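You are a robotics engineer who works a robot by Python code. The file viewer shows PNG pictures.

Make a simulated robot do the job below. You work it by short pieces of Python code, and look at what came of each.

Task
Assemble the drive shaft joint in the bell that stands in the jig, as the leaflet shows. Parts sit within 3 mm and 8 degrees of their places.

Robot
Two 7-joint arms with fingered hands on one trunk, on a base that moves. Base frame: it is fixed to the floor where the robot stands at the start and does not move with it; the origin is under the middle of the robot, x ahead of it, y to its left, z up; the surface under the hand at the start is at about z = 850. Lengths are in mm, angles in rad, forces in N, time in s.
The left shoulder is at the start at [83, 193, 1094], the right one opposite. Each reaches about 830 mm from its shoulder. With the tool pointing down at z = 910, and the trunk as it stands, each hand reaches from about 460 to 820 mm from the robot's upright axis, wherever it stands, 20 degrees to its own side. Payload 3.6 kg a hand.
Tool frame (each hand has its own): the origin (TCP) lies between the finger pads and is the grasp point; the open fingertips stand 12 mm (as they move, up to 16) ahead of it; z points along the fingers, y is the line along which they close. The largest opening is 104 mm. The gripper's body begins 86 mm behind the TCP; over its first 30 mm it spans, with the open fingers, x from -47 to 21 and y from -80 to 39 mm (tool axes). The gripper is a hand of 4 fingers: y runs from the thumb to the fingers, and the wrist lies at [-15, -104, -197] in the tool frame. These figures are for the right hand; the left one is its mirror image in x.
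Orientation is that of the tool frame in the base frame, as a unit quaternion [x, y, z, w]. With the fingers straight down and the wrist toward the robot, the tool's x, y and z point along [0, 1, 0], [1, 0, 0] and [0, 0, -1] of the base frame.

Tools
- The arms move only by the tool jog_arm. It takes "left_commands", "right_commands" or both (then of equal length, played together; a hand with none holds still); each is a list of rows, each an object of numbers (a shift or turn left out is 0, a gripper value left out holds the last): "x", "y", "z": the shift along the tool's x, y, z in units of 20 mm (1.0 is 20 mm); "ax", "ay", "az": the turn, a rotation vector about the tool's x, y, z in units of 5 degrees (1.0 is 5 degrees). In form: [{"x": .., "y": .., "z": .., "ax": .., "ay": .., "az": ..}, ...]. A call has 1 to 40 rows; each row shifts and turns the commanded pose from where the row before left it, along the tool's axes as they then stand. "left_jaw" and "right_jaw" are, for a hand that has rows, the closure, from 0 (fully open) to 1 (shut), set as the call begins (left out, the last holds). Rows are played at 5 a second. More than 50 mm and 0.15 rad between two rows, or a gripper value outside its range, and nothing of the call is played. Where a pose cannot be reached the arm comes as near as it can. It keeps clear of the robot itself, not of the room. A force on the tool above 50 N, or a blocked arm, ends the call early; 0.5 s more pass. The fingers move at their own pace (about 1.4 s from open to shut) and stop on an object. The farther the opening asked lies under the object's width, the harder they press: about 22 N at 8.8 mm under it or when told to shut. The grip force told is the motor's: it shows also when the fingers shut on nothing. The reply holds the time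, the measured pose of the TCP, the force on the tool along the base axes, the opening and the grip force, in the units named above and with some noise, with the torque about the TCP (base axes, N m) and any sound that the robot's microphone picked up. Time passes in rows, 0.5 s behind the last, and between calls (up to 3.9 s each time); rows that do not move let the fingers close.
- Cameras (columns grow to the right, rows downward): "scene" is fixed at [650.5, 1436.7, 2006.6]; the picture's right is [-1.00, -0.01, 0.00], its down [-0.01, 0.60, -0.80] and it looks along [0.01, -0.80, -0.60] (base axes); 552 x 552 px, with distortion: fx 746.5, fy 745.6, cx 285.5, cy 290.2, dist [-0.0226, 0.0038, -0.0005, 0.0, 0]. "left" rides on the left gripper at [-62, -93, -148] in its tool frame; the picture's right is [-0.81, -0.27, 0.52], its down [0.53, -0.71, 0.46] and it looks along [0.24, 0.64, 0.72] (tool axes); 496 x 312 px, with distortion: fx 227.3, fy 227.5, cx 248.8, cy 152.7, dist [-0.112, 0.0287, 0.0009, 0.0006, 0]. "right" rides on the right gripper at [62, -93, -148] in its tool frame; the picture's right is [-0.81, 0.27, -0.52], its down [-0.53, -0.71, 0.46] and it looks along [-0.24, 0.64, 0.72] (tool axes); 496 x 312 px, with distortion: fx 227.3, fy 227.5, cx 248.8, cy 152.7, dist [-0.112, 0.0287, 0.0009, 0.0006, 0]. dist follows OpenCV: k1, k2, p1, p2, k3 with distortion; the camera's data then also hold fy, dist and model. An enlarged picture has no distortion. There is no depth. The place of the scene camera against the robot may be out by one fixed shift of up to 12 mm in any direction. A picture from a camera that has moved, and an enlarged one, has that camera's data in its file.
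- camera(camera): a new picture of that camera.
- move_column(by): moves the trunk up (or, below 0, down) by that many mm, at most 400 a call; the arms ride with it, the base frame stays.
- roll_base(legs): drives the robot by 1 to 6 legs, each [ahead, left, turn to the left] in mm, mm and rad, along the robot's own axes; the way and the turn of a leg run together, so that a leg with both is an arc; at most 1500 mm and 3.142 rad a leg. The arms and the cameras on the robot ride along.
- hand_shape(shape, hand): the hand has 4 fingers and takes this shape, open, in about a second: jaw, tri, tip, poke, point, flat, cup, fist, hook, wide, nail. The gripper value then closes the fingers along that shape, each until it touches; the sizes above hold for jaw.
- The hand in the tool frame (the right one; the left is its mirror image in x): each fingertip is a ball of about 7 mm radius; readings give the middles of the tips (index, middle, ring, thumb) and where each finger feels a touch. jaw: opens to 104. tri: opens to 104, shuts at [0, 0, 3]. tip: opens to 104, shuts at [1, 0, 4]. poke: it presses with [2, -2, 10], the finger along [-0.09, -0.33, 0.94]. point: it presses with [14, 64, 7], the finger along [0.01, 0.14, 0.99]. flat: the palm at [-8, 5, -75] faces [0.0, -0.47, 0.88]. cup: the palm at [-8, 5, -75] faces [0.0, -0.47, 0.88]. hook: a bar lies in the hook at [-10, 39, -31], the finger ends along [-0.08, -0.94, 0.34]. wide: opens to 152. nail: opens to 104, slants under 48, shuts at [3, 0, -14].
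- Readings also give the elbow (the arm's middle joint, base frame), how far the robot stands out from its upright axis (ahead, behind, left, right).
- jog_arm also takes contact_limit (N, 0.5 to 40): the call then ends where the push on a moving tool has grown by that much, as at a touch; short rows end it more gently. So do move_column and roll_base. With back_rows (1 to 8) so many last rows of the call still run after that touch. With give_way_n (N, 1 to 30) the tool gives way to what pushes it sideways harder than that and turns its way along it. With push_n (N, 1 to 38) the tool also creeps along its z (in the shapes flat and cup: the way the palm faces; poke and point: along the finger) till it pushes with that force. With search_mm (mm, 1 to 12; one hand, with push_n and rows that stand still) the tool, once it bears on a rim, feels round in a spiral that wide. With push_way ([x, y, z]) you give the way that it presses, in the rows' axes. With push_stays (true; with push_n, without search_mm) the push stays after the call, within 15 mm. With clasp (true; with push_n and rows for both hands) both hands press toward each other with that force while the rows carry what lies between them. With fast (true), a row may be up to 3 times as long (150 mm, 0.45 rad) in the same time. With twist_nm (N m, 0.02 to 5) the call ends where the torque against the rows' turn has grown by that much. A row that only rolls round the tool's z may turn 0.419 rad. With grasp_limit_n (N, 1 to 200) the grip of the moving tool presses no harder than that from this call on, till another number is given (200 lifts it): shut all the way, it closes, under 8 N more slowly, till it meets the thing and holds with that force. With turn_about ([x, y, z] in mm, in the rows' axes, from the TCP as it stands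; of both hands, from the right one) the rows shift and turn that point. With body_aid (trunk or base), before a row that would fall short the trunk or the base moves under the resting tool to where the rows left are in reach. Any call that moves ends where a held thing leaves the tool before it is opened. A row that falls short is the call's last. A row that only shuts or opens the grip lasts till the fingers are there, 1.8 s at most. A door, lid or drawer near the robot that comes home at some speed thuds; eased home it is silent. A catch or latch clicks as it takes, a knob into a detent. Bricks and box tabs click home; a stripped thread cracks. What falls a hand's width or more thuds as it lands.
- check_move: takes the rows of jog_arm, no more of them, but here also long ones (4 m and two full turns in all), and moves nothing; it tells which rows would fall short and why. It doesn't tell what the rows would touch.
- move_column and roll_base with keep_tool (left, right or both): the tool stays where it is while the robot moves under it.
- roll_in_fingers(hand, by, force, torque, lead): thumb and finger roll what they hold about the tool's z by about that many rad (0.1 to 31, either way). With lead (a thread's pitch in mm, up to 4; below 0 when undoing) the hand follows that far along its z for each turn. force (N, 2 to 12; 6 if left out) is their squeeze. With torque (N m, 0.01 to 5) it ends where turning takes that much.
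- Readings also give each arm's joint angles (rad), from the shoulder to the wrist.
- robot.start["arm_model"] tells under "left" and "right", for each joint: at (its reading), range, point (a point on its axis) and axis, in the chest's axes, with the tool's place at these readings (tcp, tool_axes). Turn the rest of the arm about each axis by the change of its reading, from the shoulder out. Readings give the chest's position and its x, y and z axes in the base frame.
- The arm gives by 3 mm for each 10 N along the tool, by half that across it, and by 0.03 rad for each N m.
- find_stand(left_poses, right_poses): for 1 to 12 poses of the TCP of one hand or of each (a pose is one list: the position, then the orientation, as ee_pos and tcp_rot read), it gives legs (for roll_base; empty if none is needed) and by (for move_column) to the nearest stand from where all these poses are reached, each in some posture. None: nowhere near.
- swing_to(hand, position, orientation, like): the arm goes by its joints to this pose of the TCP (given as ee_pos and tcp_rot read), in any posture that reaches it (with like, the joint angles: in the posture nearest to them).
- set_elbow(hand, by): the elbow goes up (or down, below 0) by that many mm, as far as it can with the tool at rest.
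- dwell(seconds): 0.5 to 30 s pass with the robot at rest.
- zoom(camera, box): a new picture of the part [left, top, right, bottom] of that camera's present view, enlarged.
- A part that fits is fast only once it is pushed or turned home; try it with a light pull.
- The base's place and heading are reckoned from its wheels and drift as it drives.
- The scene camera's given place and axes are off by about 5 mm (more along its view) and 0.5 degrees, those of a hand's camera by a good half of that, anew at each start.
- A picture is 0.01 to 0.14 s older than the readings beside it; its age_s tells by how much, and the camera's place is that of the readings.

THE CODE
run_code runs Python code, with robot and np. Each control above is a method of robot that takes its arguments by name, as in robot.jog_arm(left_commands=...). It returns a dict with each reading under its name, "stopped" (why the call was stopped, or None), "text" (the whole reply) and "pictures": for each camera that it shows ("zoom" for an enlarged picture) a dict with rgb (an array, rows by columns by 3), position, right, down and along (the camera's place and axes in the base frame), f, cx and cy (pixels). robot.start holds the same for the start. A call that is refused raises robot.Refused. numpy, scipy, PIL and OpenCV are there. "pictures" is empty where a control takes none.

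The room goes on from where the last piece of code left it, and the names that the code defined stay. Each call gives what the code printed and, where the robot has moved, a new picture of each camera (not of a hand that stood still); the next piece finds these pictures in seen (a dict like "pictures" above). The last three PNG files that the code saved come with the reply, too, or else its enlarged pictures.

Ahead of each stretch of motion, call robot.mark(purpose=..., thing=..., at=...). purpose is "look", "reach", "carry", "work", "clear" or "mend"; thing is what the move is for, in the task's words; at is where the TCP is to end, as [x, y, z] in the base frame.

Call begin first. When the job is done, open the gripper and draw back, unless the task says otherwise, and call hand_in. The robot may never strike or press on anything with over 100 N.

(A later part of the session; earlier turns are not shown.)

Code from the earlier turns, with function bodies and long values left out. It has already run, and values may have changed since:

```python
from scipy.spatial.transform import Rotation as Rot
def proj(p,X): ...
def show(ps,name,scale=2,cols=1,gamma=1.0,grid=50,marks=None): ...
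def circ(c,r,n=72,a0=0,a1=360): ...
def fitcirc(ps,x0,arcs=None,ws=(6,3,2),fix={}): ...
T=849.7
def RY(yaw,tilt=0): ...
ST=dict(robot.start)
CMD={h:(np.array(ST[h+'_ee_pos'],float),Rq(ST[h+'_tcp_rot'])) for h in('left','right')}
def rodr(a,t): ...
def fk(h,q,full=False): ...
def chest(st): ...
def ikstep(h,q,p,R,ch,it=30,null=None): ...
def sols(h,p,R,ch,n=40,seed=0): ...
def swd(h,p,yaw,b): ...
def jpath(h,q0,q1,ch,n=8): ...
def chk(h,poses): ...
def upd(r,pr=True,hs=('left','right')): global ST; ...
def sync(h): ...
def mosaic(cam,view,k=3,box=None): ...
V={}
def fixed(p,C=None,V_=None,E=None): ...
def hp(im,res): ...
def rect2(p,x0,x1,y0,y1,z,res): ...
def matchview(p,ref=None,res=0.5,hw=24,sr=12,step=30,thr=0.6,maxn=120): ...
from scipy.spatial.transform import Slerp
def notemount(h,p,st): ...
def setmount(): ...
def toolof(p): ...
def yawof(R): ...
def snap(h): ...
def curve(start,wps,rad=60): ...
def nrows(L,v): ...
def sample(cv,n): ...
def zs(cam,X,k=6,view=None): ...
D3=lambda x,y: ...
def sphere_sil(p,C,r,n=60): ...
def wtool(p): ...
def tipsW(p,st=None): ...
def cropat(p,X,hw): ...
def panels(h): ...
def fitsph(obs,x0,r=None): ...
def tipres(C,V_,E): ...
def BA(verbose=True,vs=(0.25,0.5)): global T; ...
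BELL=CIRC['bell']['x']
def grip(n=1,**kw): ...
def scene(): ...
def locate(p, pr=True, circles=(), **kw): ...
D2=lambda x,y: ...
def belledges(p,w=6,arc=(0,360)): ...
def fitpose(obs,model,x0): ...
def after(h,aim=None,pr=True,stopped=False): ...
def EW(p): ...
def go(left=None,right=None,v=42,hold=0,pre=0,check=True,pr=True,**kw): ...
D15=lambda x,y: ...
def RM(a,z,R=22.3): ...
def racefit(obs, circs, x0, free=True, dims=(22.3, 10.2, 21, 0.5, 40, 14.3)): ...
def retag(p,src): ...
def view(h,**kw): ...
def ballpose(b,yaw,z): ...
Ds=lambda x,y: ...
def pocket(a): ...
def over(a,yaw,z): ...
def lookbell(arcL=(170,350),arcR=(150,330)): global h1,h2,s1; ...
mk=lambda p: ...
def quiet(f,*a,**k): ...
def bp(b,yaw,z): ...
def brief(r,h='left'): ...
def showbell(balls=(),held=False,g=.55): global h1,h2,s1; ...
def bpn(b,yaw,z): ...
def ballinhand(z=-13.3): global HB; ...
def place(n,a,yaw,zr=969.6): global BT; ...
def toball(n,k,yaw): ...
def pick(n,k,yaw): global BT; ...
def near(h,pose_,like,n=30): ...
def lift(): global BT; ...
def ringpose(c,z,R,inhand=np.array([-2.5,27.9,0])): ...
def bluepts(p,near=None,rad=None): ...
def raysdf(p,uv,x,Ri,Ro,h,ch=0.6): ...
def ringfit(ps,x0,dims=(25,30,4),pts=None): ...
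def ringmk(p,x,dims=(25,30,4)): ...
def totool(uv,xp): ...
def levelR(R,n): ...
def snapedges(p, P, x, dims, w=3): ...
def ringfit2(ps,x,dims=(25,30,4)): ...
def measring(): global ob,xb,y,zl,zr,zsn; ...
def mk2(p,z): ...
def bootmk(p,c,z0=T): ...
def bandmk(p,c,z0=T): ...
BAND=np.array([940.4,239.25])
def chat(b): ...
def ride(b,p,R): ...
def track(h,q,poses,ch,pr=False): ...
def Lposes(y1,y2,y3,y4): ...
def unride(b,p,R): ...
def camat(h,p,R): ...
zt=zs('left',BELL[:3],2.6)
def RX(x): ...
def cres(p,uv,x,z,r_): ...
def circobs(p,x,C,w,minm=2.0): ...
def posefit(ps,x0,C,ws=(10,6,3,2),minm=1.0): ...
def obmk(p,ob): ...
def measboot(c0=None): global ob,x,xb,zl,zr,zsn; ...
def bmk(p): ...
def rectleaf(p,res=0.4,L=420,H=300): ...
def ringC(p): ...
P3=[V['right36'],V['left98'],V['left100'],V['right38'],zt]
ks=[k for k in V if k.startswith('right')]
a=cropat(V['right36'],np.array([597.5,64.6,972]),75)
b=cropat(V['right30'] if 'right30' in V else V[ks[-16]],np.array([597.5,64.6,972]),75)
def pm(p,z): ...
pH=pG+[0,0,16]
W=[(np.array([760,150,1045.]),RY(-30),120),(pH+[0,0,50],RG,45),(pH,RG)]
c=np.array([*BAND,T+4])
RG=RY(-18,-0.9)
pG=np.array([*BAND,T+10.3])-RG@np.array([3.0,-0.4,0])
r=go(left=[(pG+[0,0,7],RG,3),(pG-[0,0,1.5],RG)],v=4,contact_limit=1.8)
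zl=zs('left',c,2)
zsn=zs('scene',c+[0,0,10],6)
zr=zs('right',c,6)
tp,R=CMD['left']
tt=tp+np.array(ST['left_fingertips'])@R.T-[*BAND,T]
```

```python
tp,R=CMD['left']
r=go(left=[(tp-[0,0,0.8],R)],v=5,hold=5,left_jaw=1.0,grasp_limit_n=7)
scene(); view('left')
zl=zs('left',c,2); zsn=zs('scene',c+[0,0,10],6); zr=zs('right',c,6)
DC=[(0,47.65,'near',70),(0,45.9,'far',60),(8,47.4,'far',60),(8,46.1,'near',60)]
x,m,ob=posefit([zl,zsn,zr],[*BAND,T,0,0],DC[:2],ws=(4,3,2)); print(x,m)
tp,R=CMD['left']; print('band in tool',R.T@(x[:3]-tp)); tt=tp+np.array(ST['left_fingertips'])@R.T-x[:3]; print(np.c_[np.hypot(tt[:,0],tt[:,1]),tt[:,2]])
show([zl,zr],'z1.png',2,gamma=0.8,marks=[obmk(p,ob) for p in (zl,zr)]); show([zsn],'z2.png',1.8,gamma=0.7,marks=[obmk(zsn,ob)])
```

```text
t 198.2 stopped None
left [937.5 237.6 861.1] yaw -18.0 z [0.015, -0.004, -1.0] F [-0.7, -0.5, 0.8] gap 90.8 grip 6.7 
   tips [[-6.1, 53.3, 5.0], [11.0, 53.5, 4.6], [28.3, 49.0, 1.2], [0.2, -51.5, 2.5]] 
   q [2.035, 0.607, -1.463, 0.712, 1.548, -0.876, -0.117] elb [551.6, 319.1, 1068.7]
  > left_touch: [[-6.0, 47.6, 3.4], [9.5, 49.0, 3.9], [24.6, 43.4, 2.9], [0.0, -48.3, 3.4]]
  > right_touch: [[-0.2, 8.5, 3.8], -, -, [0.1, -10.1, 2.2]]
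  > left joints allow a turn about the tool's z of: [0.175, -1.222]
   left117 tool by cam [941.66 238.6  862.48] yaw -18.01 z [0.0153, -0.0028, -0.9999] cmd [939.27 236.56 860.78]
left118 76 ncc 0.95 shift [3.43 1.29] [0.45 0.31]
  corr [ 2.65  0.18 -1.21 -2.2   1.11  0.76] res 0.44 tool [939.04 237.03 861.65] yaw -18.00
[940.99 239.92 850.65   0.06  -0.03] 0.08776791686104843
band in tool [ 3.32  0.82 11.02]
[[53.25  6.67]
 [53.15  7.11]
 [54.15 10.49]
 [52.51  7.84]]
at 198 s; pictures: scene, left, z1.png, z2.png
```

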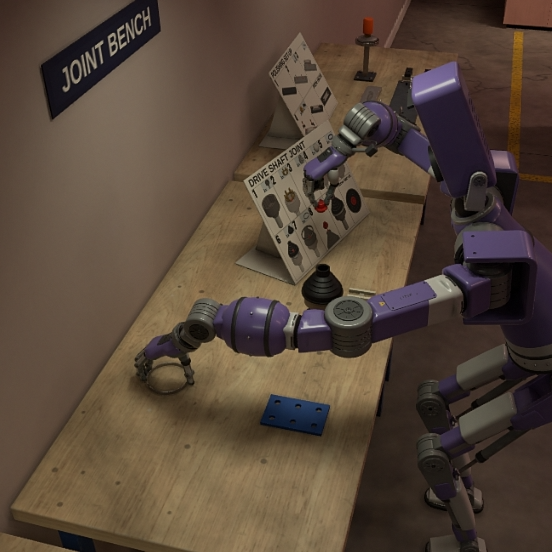

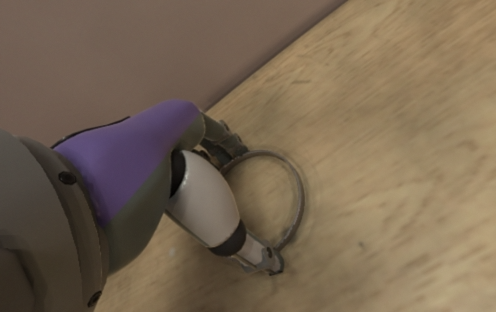

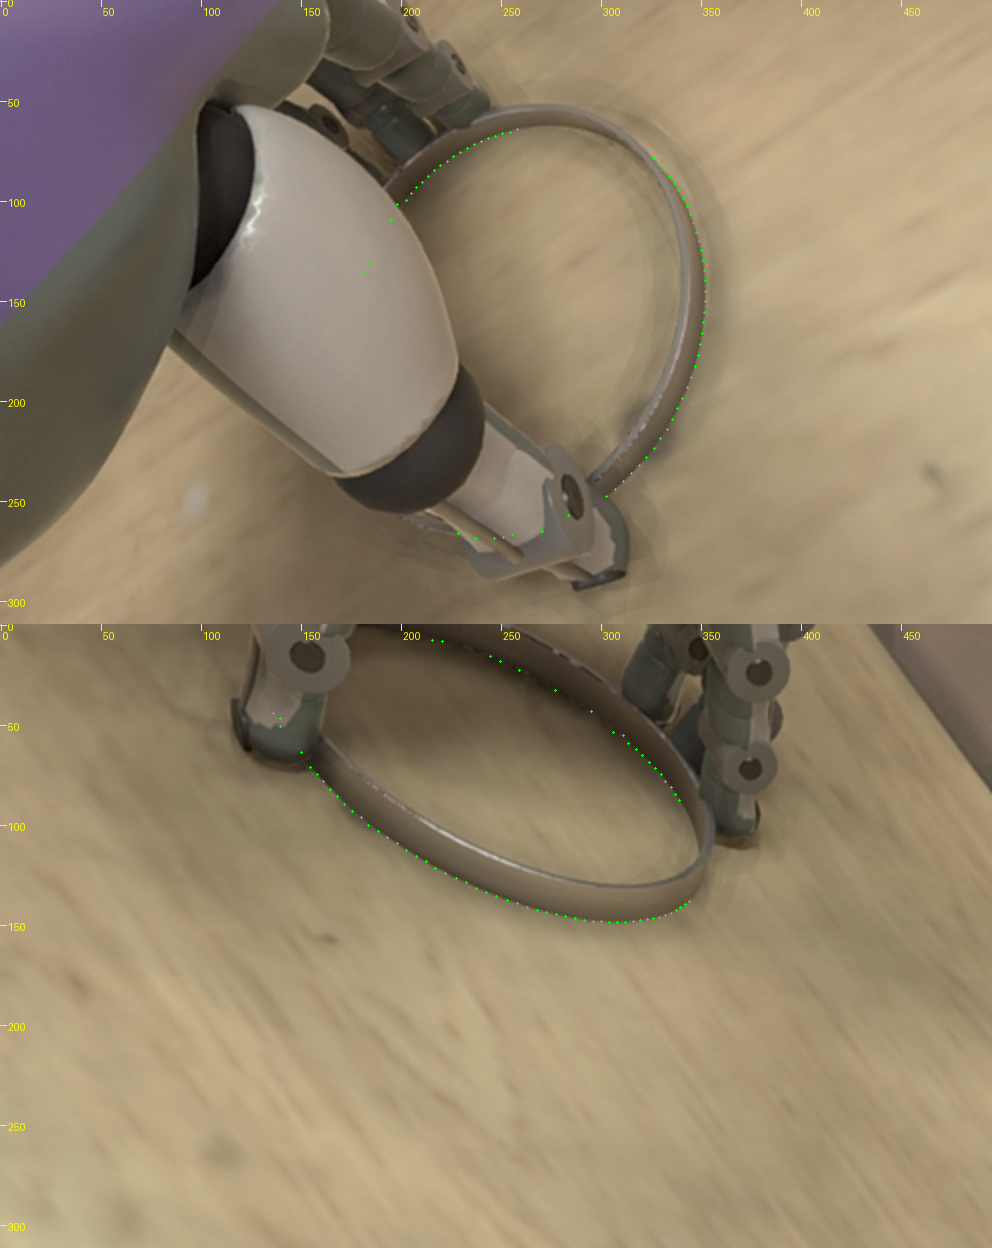

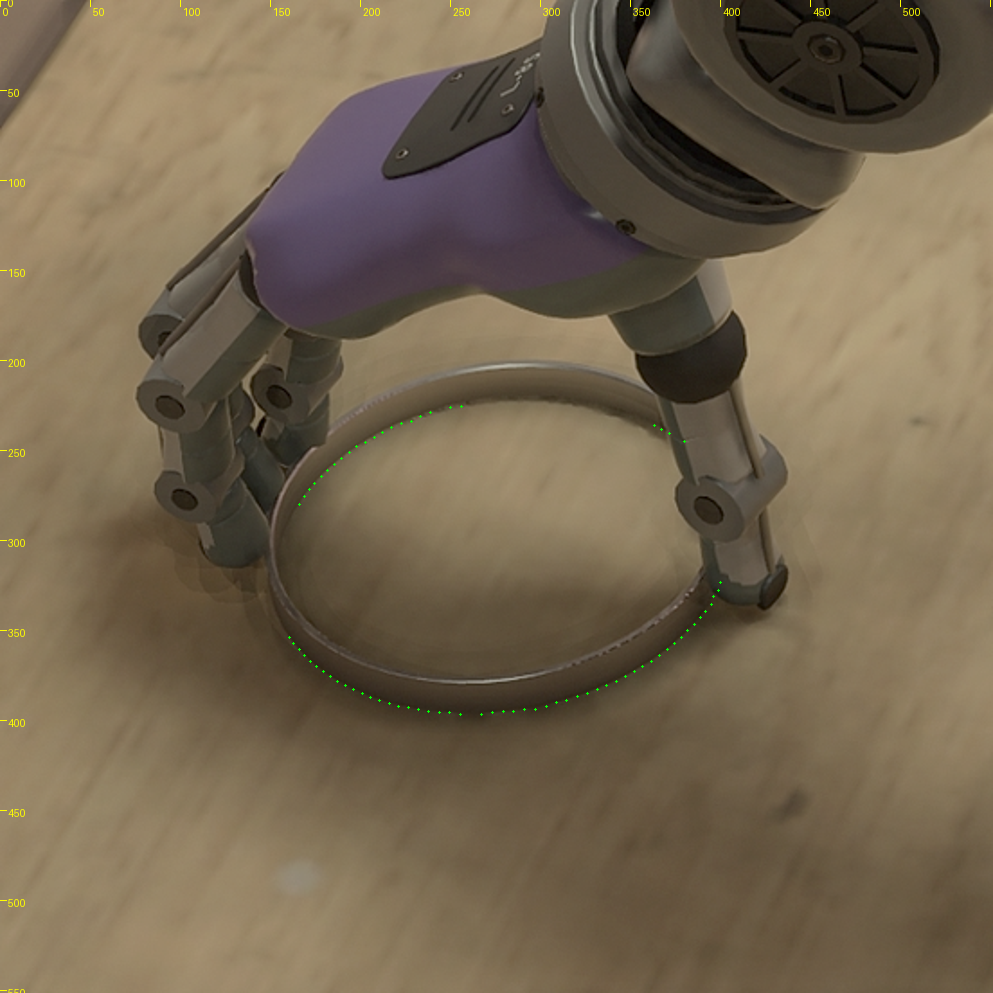

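```python
tp,R=CMD['left']; DH=(R.T@(x[:3]-tp),R.T@RX(x)[:,2])
robot.mark(purpose='carry',thing='steel band',at=[596.,62.,979.])
r=go(left=[(tp+[-1,0,18],R)],v=12,pr=False); brief(r); print(r['left_fingertips'])
def measband(right=True,C=DC[:2],ws=(10,6,3,2),kz=2):
    global zl,zsn,zr,x,ob
    scene(); view('left')
    if right: view('right')
    tp,R=CMD['left']; c=tp+R@DH[0]; n=R@DH[1]
    zl=zs('left',c+[0,0,4],kz); zsn=zs('scene',c+[0,0,10],6); ps=[zl,zsn]
    if right: zr=zs('right',c,3); ps.append(zr)
    x,m,ob=posefit(ps,[*c,-np.degrees(n[1]),np.degrees(n[0])],C,ws=ws); print('band',x,m,'pred',c)
    print('off',x[:2]-BELL[:2],'in tool',R.T@(x[:3]-tp),R.T@RX(x)[:,2])
    hs=[zl,zr] if right else [zl]
    show(hs,'z1.png',2,gamma=0.7,marks=[obmk(p,ob) for p in hs]); show([zsn],'z2.png',1.8,gamma=0.6,marks=[obmk(zsn,ob)])
measband(False)
```

```text
t 199.3 stop None F [-0.5, -0.9, -0.7] gap 88.9 grip 6.6 ['left_touch: [[-6.2, 47.4, 2.2], [11.0, 49.2, 2.9], [25.8, 44.9, 3.3], [0.4, -46.3, 2.0]]'] q [2.063, 0.62, -1.457, 0.737, 1.536, -0.906, -0.098]
[[-6.1, 53.3, 5.0], [11.0, 53.5, 4.6], [27.4, 49.0, -0.1], [0.2, -51.5, 2.5]]
left120 88 ncc 0.93 shift [-0.56  0.52] [0.25 0.45]
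  corr [ 0.02 -0.67 -0.42 -0.57 -0.56 -0.37] res 0.41 tool [938.62 236.2  878.81] yaw -18.02
band [940.59 238.95 868.39  -2.17   0.68] 0.06648501556252562 pred [940.59 239.07 867.81]
off [343.11 174.33] in tool [ 3.2   0.87 10.44] [ 0.04  0.01 -1.  ]
at 199 s; pictures: scene, left, z1.png, z2.png
```

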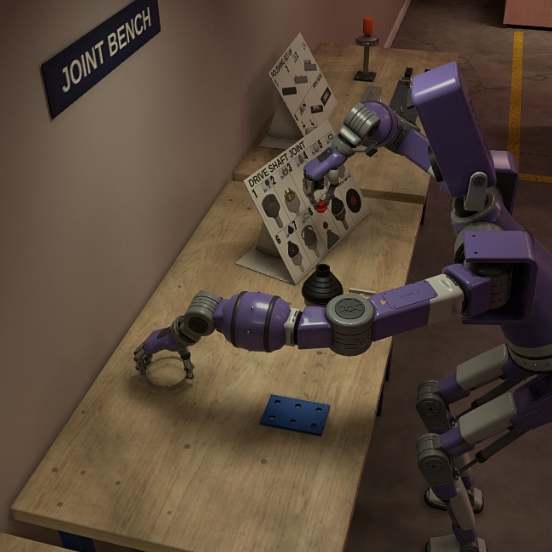

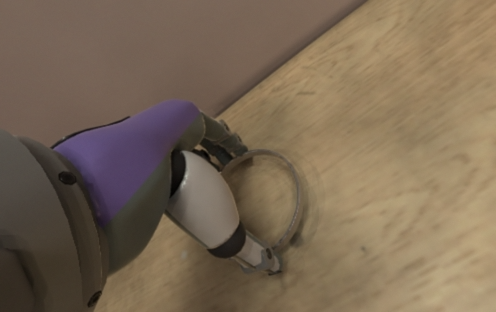

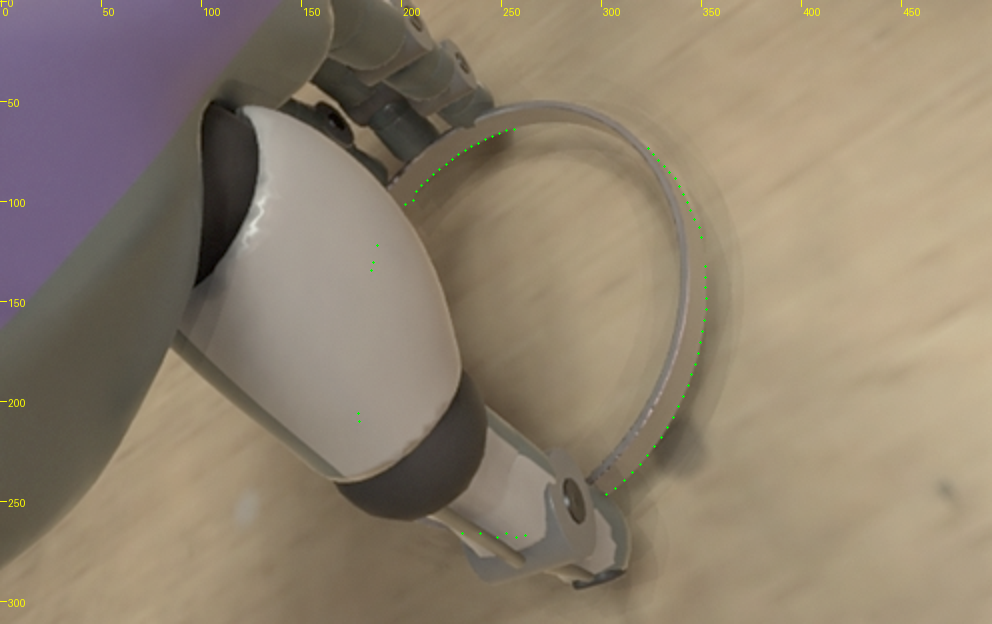

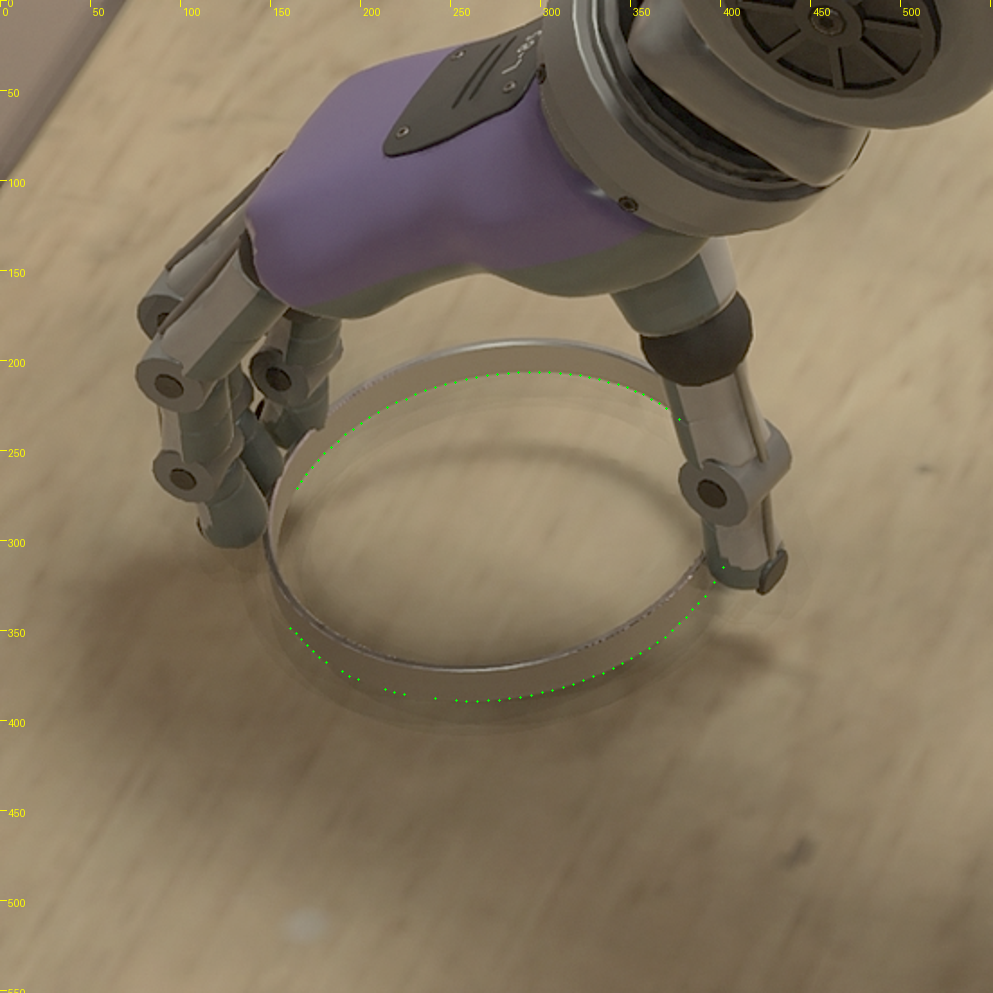

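```python
tp,R=CMD['left']; DH=(R.T@(x[:3]-tp),R.T@RX(x)[:,2])
RD=levelR(RY(-40),DH[1]); AX=np.array([597.55,64.65])
pH=np.array([*AX,992.])-RD@DH[0]
W=[(np.array([850,195,1056.]),Slerp([0,1],Rot.from_matrix([R,RD]))(0.3).as_matrix(),110),(pH+[0,0,62],RD,28),(pH,RD)]
cv=curve(CMD['left'],W); ps=sample(cv,nrows(cv[0][-1],28))
for pp,RR in ps:
    cc=pp+RR@DH[0]; print(cc.round(0),'d',np.hypot(*(cc[:2]-AX)).round(0))
print(chk('left',ps+[(pH-[0,0,28],RD)]))
track('left',np.array(ST['left_joint angles']),[(w[0],w[1]) for w in W]+[(pH-[0,0,28],RD)],chest(ST),True);
```

```text
[938. 238. 874.] d 381.0
[929. 233. 892.] d 372.0
[917. 228. 917.] d 358.0
[905. 222. 941.] d 345.0
[892. 216. 964.] d 331.0
[877. 209. 986.] d 315.0
[ 860.  201. 1006.] d 296.0
[ 840.  191. 1022.] d 273.0
[ 818.  180. 1035.] d 249.0
[ 795.  168. 1043.] d 223.0
[ 771.  155. 1048.] d 196.0
[ 747.  143. 1049.] d 169.0
[ 723.  130. 1050.] d 141.0
[ 698.  117. 1051.] d 114.0
[ 674.  105. 1051.] d 86.0
[ 650.   92. 1052.] d 59.0
[ 625.   79. 1053.] d 31.0
[ 603.   67. 1046.] d 6.0
[ 598.   65. 1019.] d 0.0
[598.  65. 999.] d 0.0
[598.  65. 992.] d 0.0
every row is in reach
    [ 850.  195. 1056.] yaw -25 err 0.0001 marg 0.58 [ 2.38  0.82 -1.45  1.27  1.52 -1.25  0.16] elb [ 516.  380. 1156.]
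    [ 594.   63. 1064.] yaw -40 err 0.0000 marg 0.24 [ 2.53  0.94 -1.36  2.27  1.58 -1.38  0.81] elb [ 481.  413. 1180.]
    [ 594.   63. 1002.] yaw -40 err 0.0000 marg 0.14 [ 2.41  0.98 -1.45  2.38  1.4  -1.29  0.88] elb [ 482.  421. 1152.]
    [594.  63. 974.] yaw -40 err 0.0000 marg 0.10 [ 2.35  1.   -1.49  2.41  1.3  -1.25  0.91] elb [ 483.  423. 1139.]
at 199 s; pictures: scene
```

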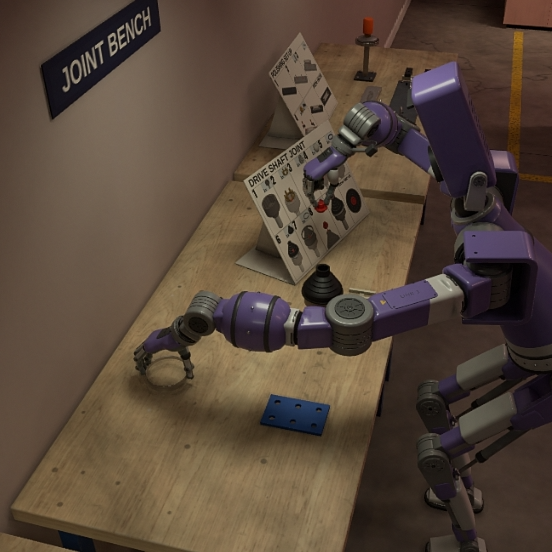

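```python
r=go(left=W,v=28,hold=2)
measband(True)
```

```text
t 204.1 stopped None
left [ 593.6   62.8 1001.2] yaw -39.7 z [0.044, 0.025, -0.999] F [0.6, -0.6, -0.3] gap 91.8 grip 7.0 
   tips [[-6.1, 53.3, 5.0], [11.0, 53.5, 4.6], [28.0, 47.5, 0.3], [0.2, -51.5, 2.5]] 
   q [2.461, 0.984, -1.47, 2.384, 1.415, -1.29, 0.892] elb [480.3, 417.4, 1149.9]
  > left_touch: [[-5.0, 47.6, 2.9], [10.5, 48.6, 4.2], [24.6, 43.9, 4.5], [0.4, -45.7, 1.7]]
  > right_touch: [[-0.3, 8.2, 4.0], -, -, [-0.4, -10.0, 2.0]]
  > left joints allow a turn about the tool's z of: [3.665, -2.269]
   left121 tool by cam [ 595.93   62.   1002.24] yaw -39.76 z [0.0446, 0.0266, -0.9987] cmd [ 594.43   62.52 1002.28]
left122 120 ncc 0.97 shift [2.   0.19] [0.47 0.31]
  corr [ 1.36 -0.18 -0.18 -0.68  1.23 -0.16] res 0.47 tool [ 594.68   61.3  1001.52] yaw -39.76
right46 120 ncc 0.99 shift [ 0.21 -0.1 ] [0.09 0.12]
  corr [ 0.02 -0.11 -0.16 -0.62 -0.51  0.46] res 0.29 tool [ 597.47 -186.79 1053.7 ] yaw 15.19
band [597.73  63.17 990.51  -0.09  -0.09] 0.0735261717366654 pred [597.85  63.48 991.26]
off [ 0.25 -1.44] in tool [ 2.85  0.97 11.17] [ 0.05  0.01 -1.  ]
at 204 s; pictures: scene, left, z1.png, z2.png
```

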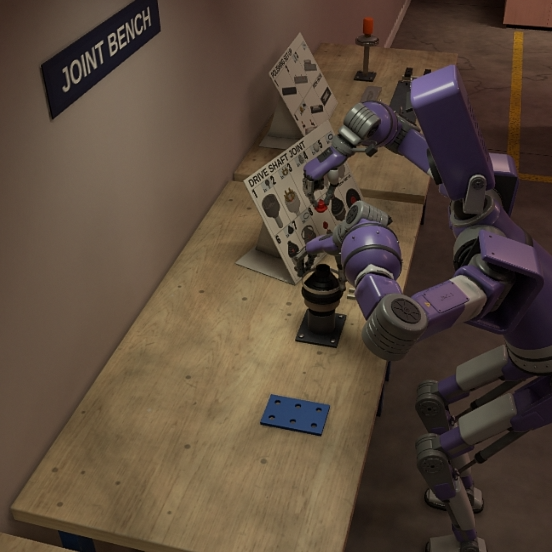

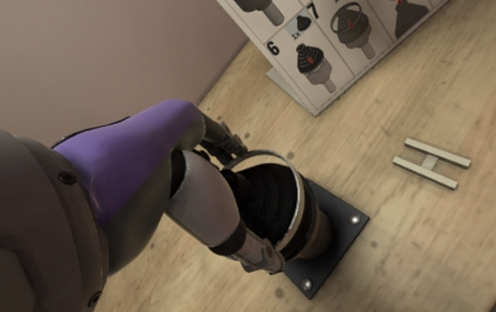

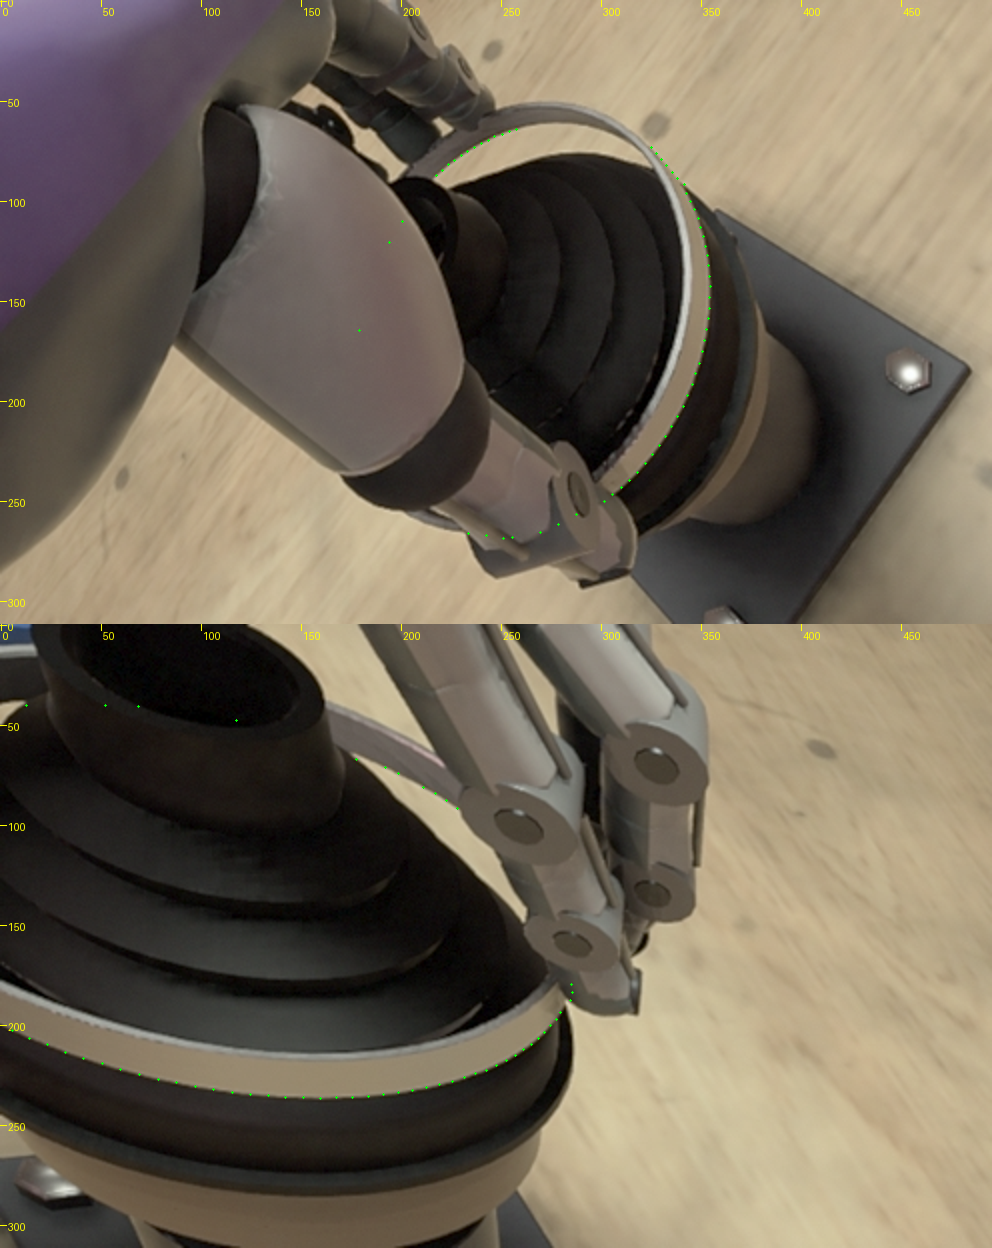

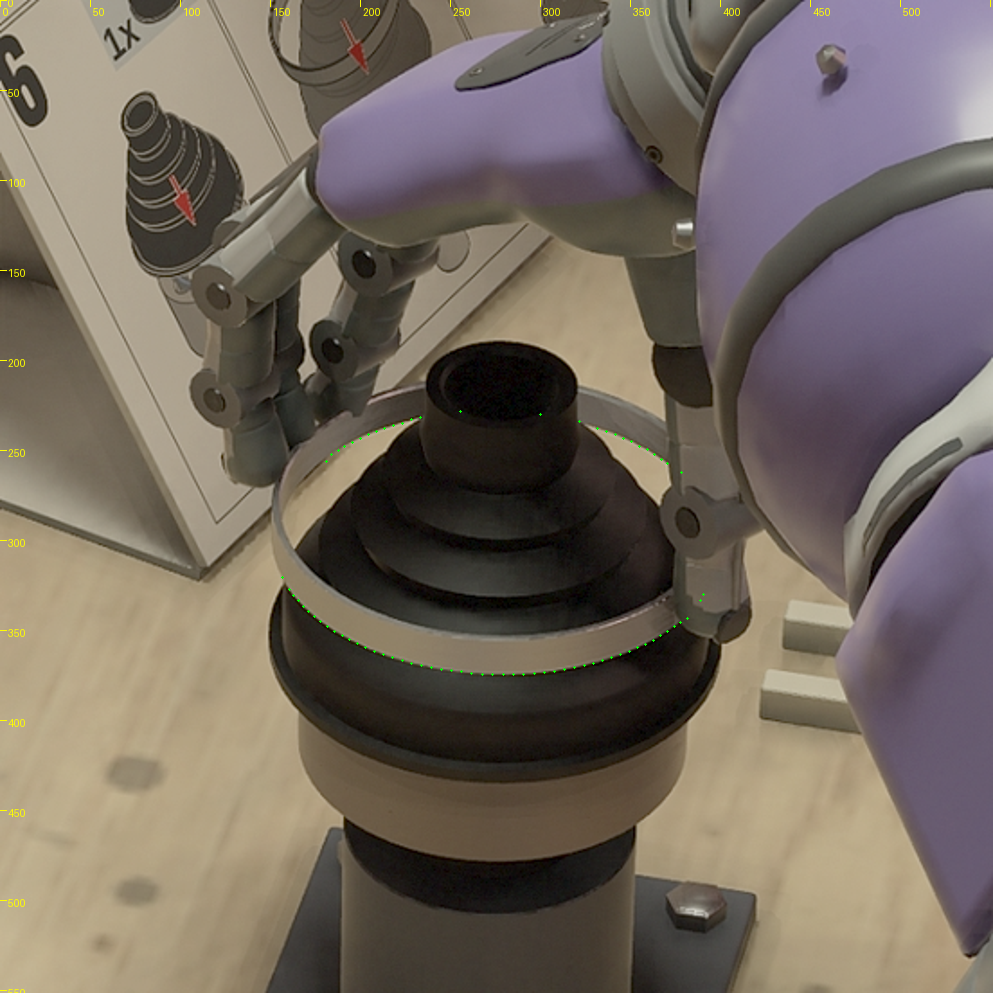

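```python
tp,R=CMD['left']; DH=(R.T@(x[:3]-tp),R.T@RX(x)[:,2])
r=go(left=[(tp+np.array([*AX,980.5])-x[:3],R)],v=6,hold=1,pr=False); brief(r)
measband(True)
```

```text
t 205.2 stop None F [-0.3, -0.1, -0.5] gap 91.8 grip 6.9 ['left_touch: [[-4.6, 47.7, 2.6], [10.9, 49.0, 4.6], [24.9, 43.9, 3.9], [-0.2, -45.7, 2.0]]'] q [2.433, 0.998, -1.482, 2.403, 1.377, -1.276, 0.899]
left124 120 ncc 0.97 shift [1.16 0.48] [0.39 0.33]
  corr [ 1.8  -0.5   0.49 -0.21 -1.23 -0.09] res 0.44 tool [594.06  63.23 990.03] yaw -39.77
right47 120 ncc 0.98 shift [0.29 0.02] [0.1  0.13]
  corr [ 0.03 -0.04 -0.11 -0.68 -0.53  0.5 ] res 0.31 tool [ 597.31 -186.89 1053.61] yaw 15.18
band [597.    65.55 978.8    0.52   0.12] 0.04903846771374888 pred [597.11  65.09 979.02]
off [-0.48  0.93] in tool [ 3.12  0.59 11.4 ] [ 0.04  0.02 -1.  ]
at 205 s; pictures: scene, left, z1.png, z2.png
```

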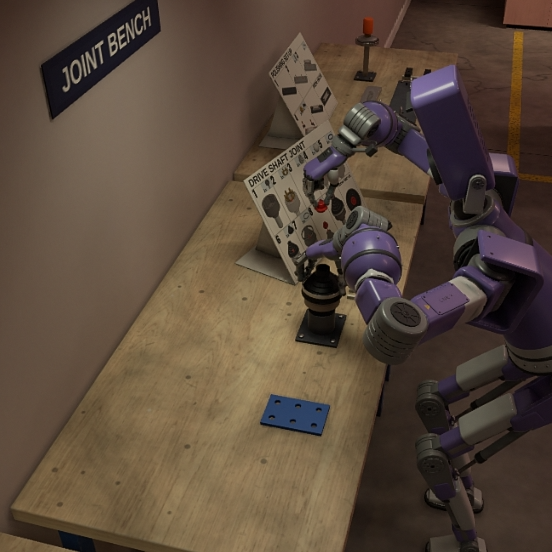

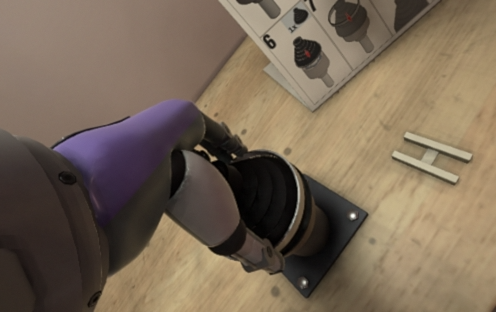

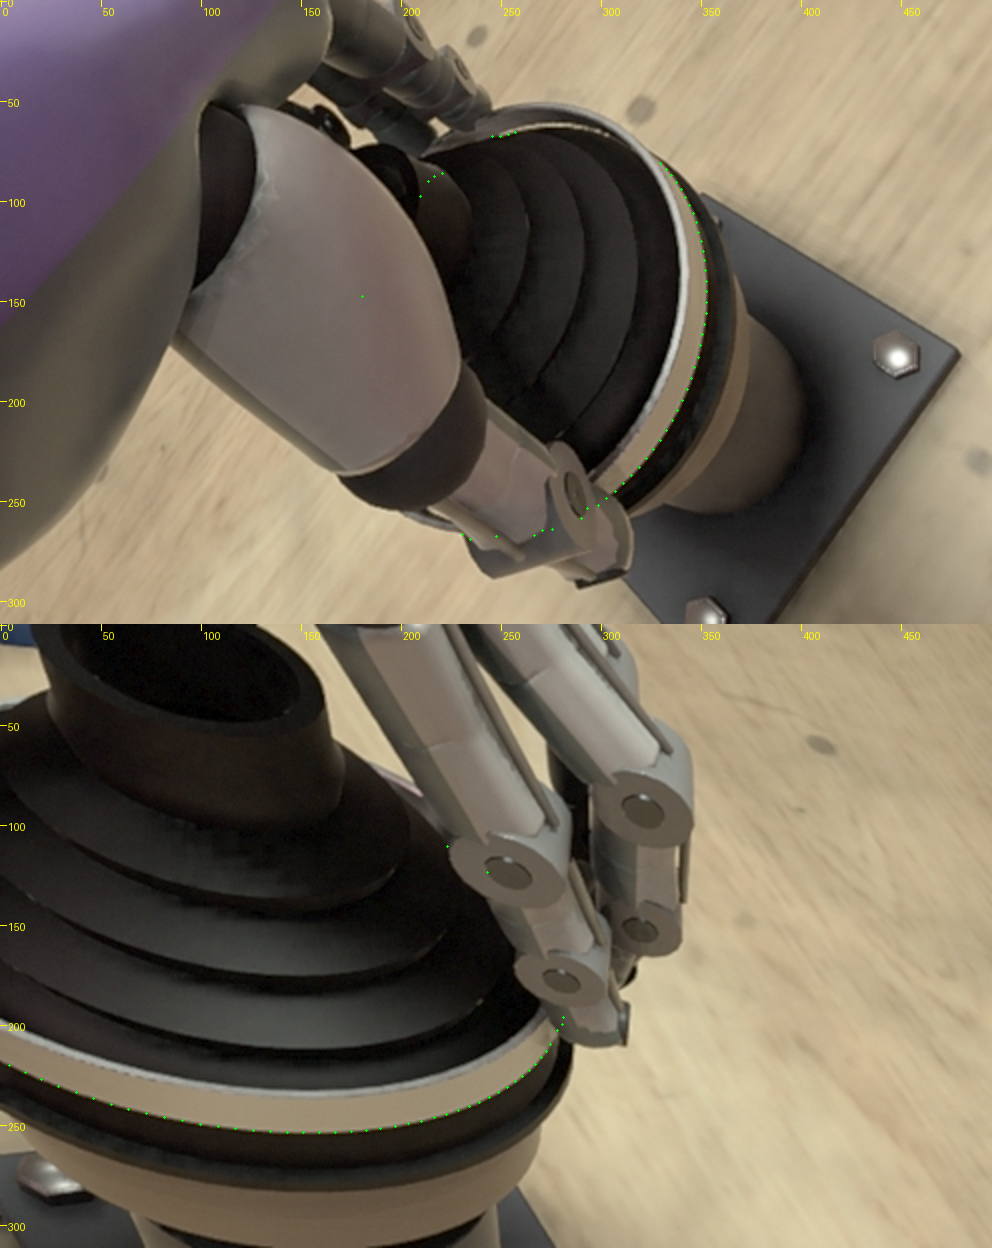

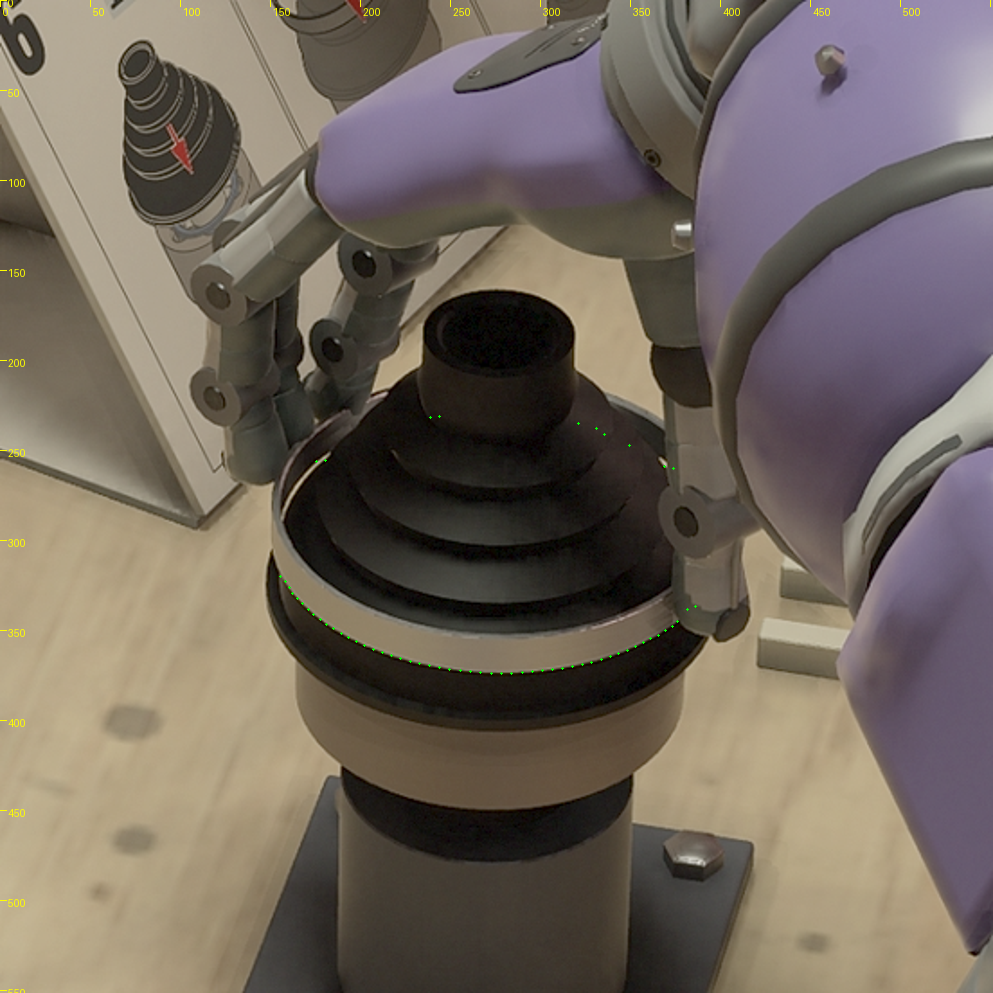

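```python
tp,R=CMD['left']
d=np.array([0.45,-0.6,0])
r=go(left=[(tp+d-[0,0,2],R,1),(tp+d-[0,0,10.2],R)],v=3,hold=1,contact_limit=2)
measband(True,C=DC[:1],ws=(6,3,2))
```

```text
t 206.8 stopped None
left [593.8  63.9 979.8] yaw -39.7 z [0.044, 0.025, -0.999] F [-0.7, 0.0, 0.0] gap 90.4 grip 7.1 
   tips [[-6.4, 52.9, 4.1], [11.0, 53.5, 4.6], [28.7, 47.5, 0.1], [0.2, -51.5, 2.5]] 
   q [2.409, 1.002, -1.494, 2.412, 1.342, -1.265, 0.904] elb [480.8, 422.8, 1139.6]
  > left_touch: [[-6.9, 47.8, 2.8], [9.7, 48.4, 4.3], -, [-0.5, -46.3, 1.7]]
  > right_touch: [[-0.3, 7.9, 4.1], -, -, [-0.4, -10.0, 3.2]]
  > left joints allow a turn about the tool's z of: [3.84, -2.269]
   left125 tool by cam [596.15  63.91 980.59] yaw -39.70 z [0.0432, 0.026, -0.9987] cmd [594.51  62.63 979.83]
left126 120 ncc 0.97 shift [1.54 0.23] [0.38 0.21]
  corr [ 1.08 -0.33 -0.23 -0.57  0.67  1.41] res 0.5 tool [595.22  63.26 980.22] yaw -39.76
right48 120 ncc 0.99 shift [0.28 0.03] [0.1  0.12]
  corr [ 0.01 -0.03 -0.09 -0.64 -0.46  0.46] res 0.31 tool [ 597.32 -186.87 1053.58] yaw 15.18
band [597.4   64.54 969.06  -2.63   2.28] 0.011706787745208364 pred [598.26  65.13 969.22]
off [-0.08 -0.07] in tool [ 1.84  0.68 11.28] [ 0.11  0.02 -0.99]
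at 207 s; pictures: scene, left, z1.png, z2.png
```

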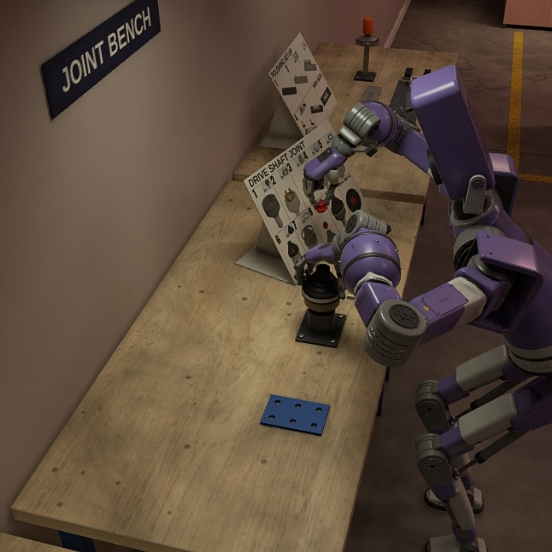

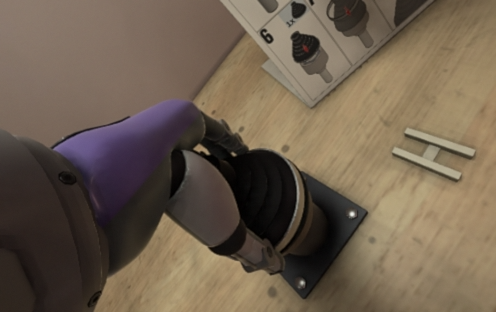

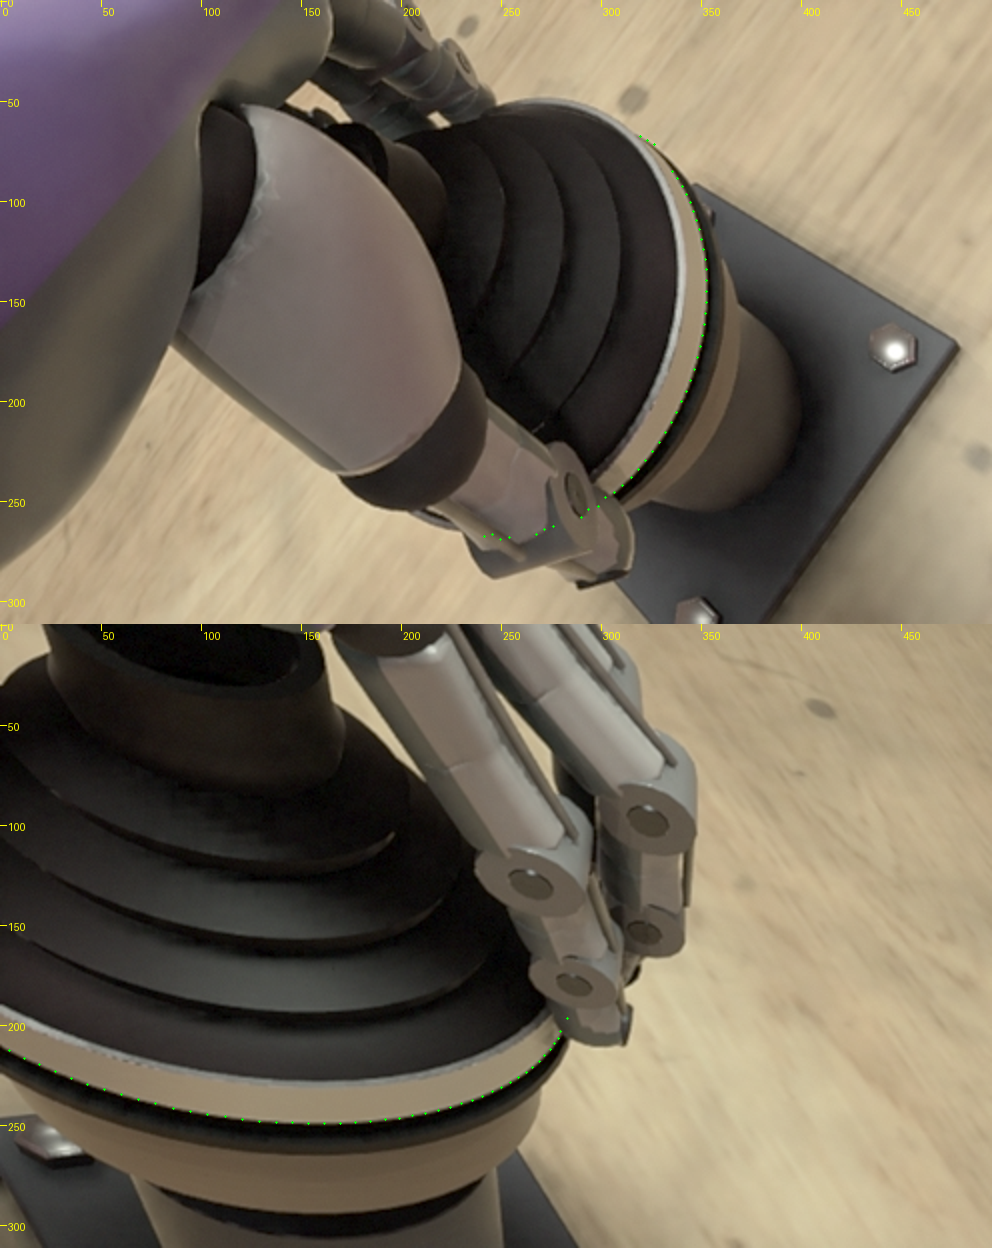

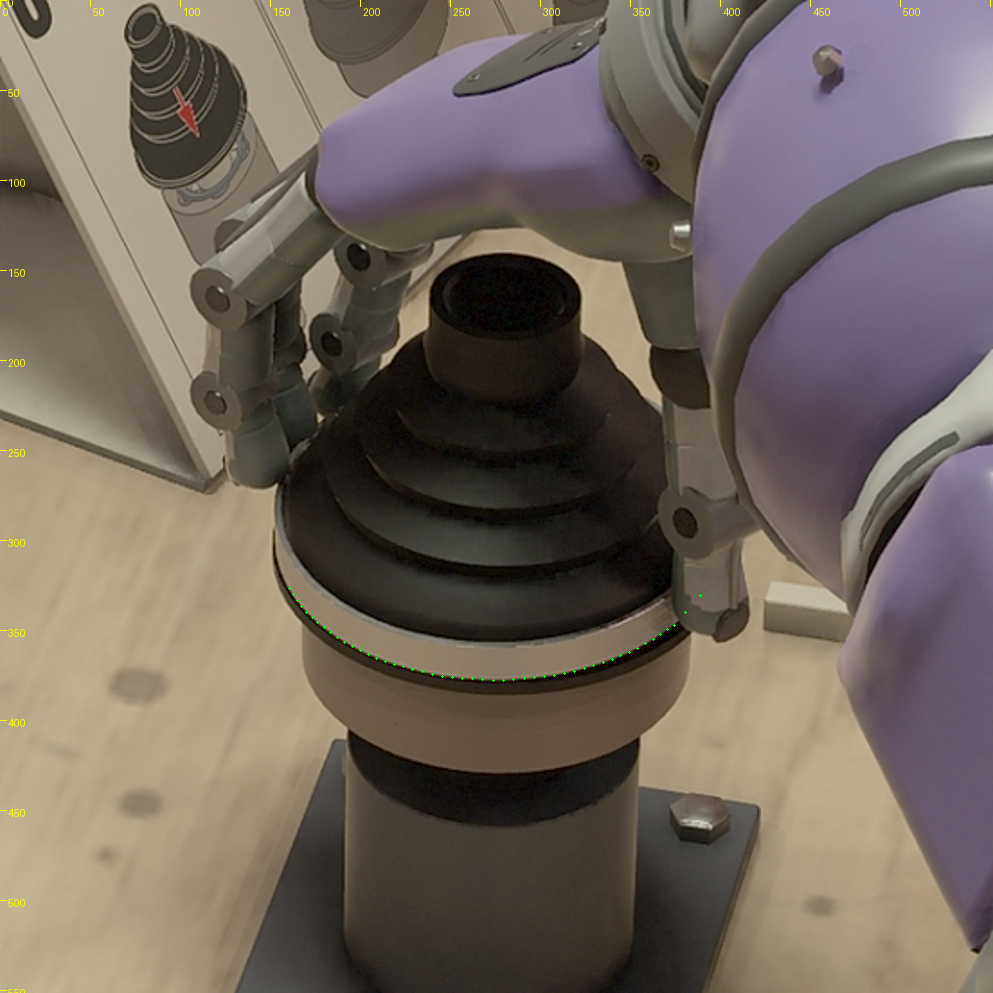

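```python
robot.mark(purpose='clear',thing='steel band',at=CMD['left'][0].round(1).tolist())
r=upd(robot.jog_arm(left_commands=[{}],left_jaw=0.0),True,['left'])
DH=(CMD['left'][1].T@(np.array([*AX,966.5])-CMD['left'][0]),CMD['left'][1].T@np.array([0,0,1.]))
measband(True,C=DC[:1],ws=(8,4,2))
```

```text
t 212.0 stopped None
left [593.9  63.9 980.1] yaw -39.7 z [0.044, 0.025, -0.999] F [0.4, -0.4, -0.1] gap 98.1 grip 0.1 
   tips [[-5.4, 55.1, 4.0], [10.7, 58.8, 4.2], [28.1, 59.6, 0.3], [-0.4, -59.1, 1.3]] 
   q [2.409, 1.002, -1.494, 2.412, 1.342, -1.265, 0.904] elb [480.8, 422.8, 1139.6]
  > right_touch: [[0.0, 7.6, 3.1], -, -, [-0.3, -10.6, 3.0]]
  > left joints allow a turn about the tool's z of: [3.84, -2.269]
left127 120 ncc 0.97 shift [1.52 0.26] [0.33 0.17]
  corr [ 0.98 -0.26 -0.3  -0.36  0.88  1.15] res 0.45 tool [595.37  63.31 980.44] yaw -39.76
right49 120 ncc 0.98 shift [0.3  0.01] [0.1  0.12]
  corr [-0.14 -0.09 -0.07 -0.71 -0.21  0.38] res 0.31 tool [ 597.32 -186.77 1053.55] yaw 15.18
band [597.47  64.87 966.56   0.18   0.3 ] 0.03222550810940923 pred [597.71  64.69 966.72]
off [-0.01  0.25] in tool [ 1.87  0.39 13.99] [ 0.05  0.02 -1.  ]
at 212 s; pictures: scene, left, z1.png, z2.png
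```

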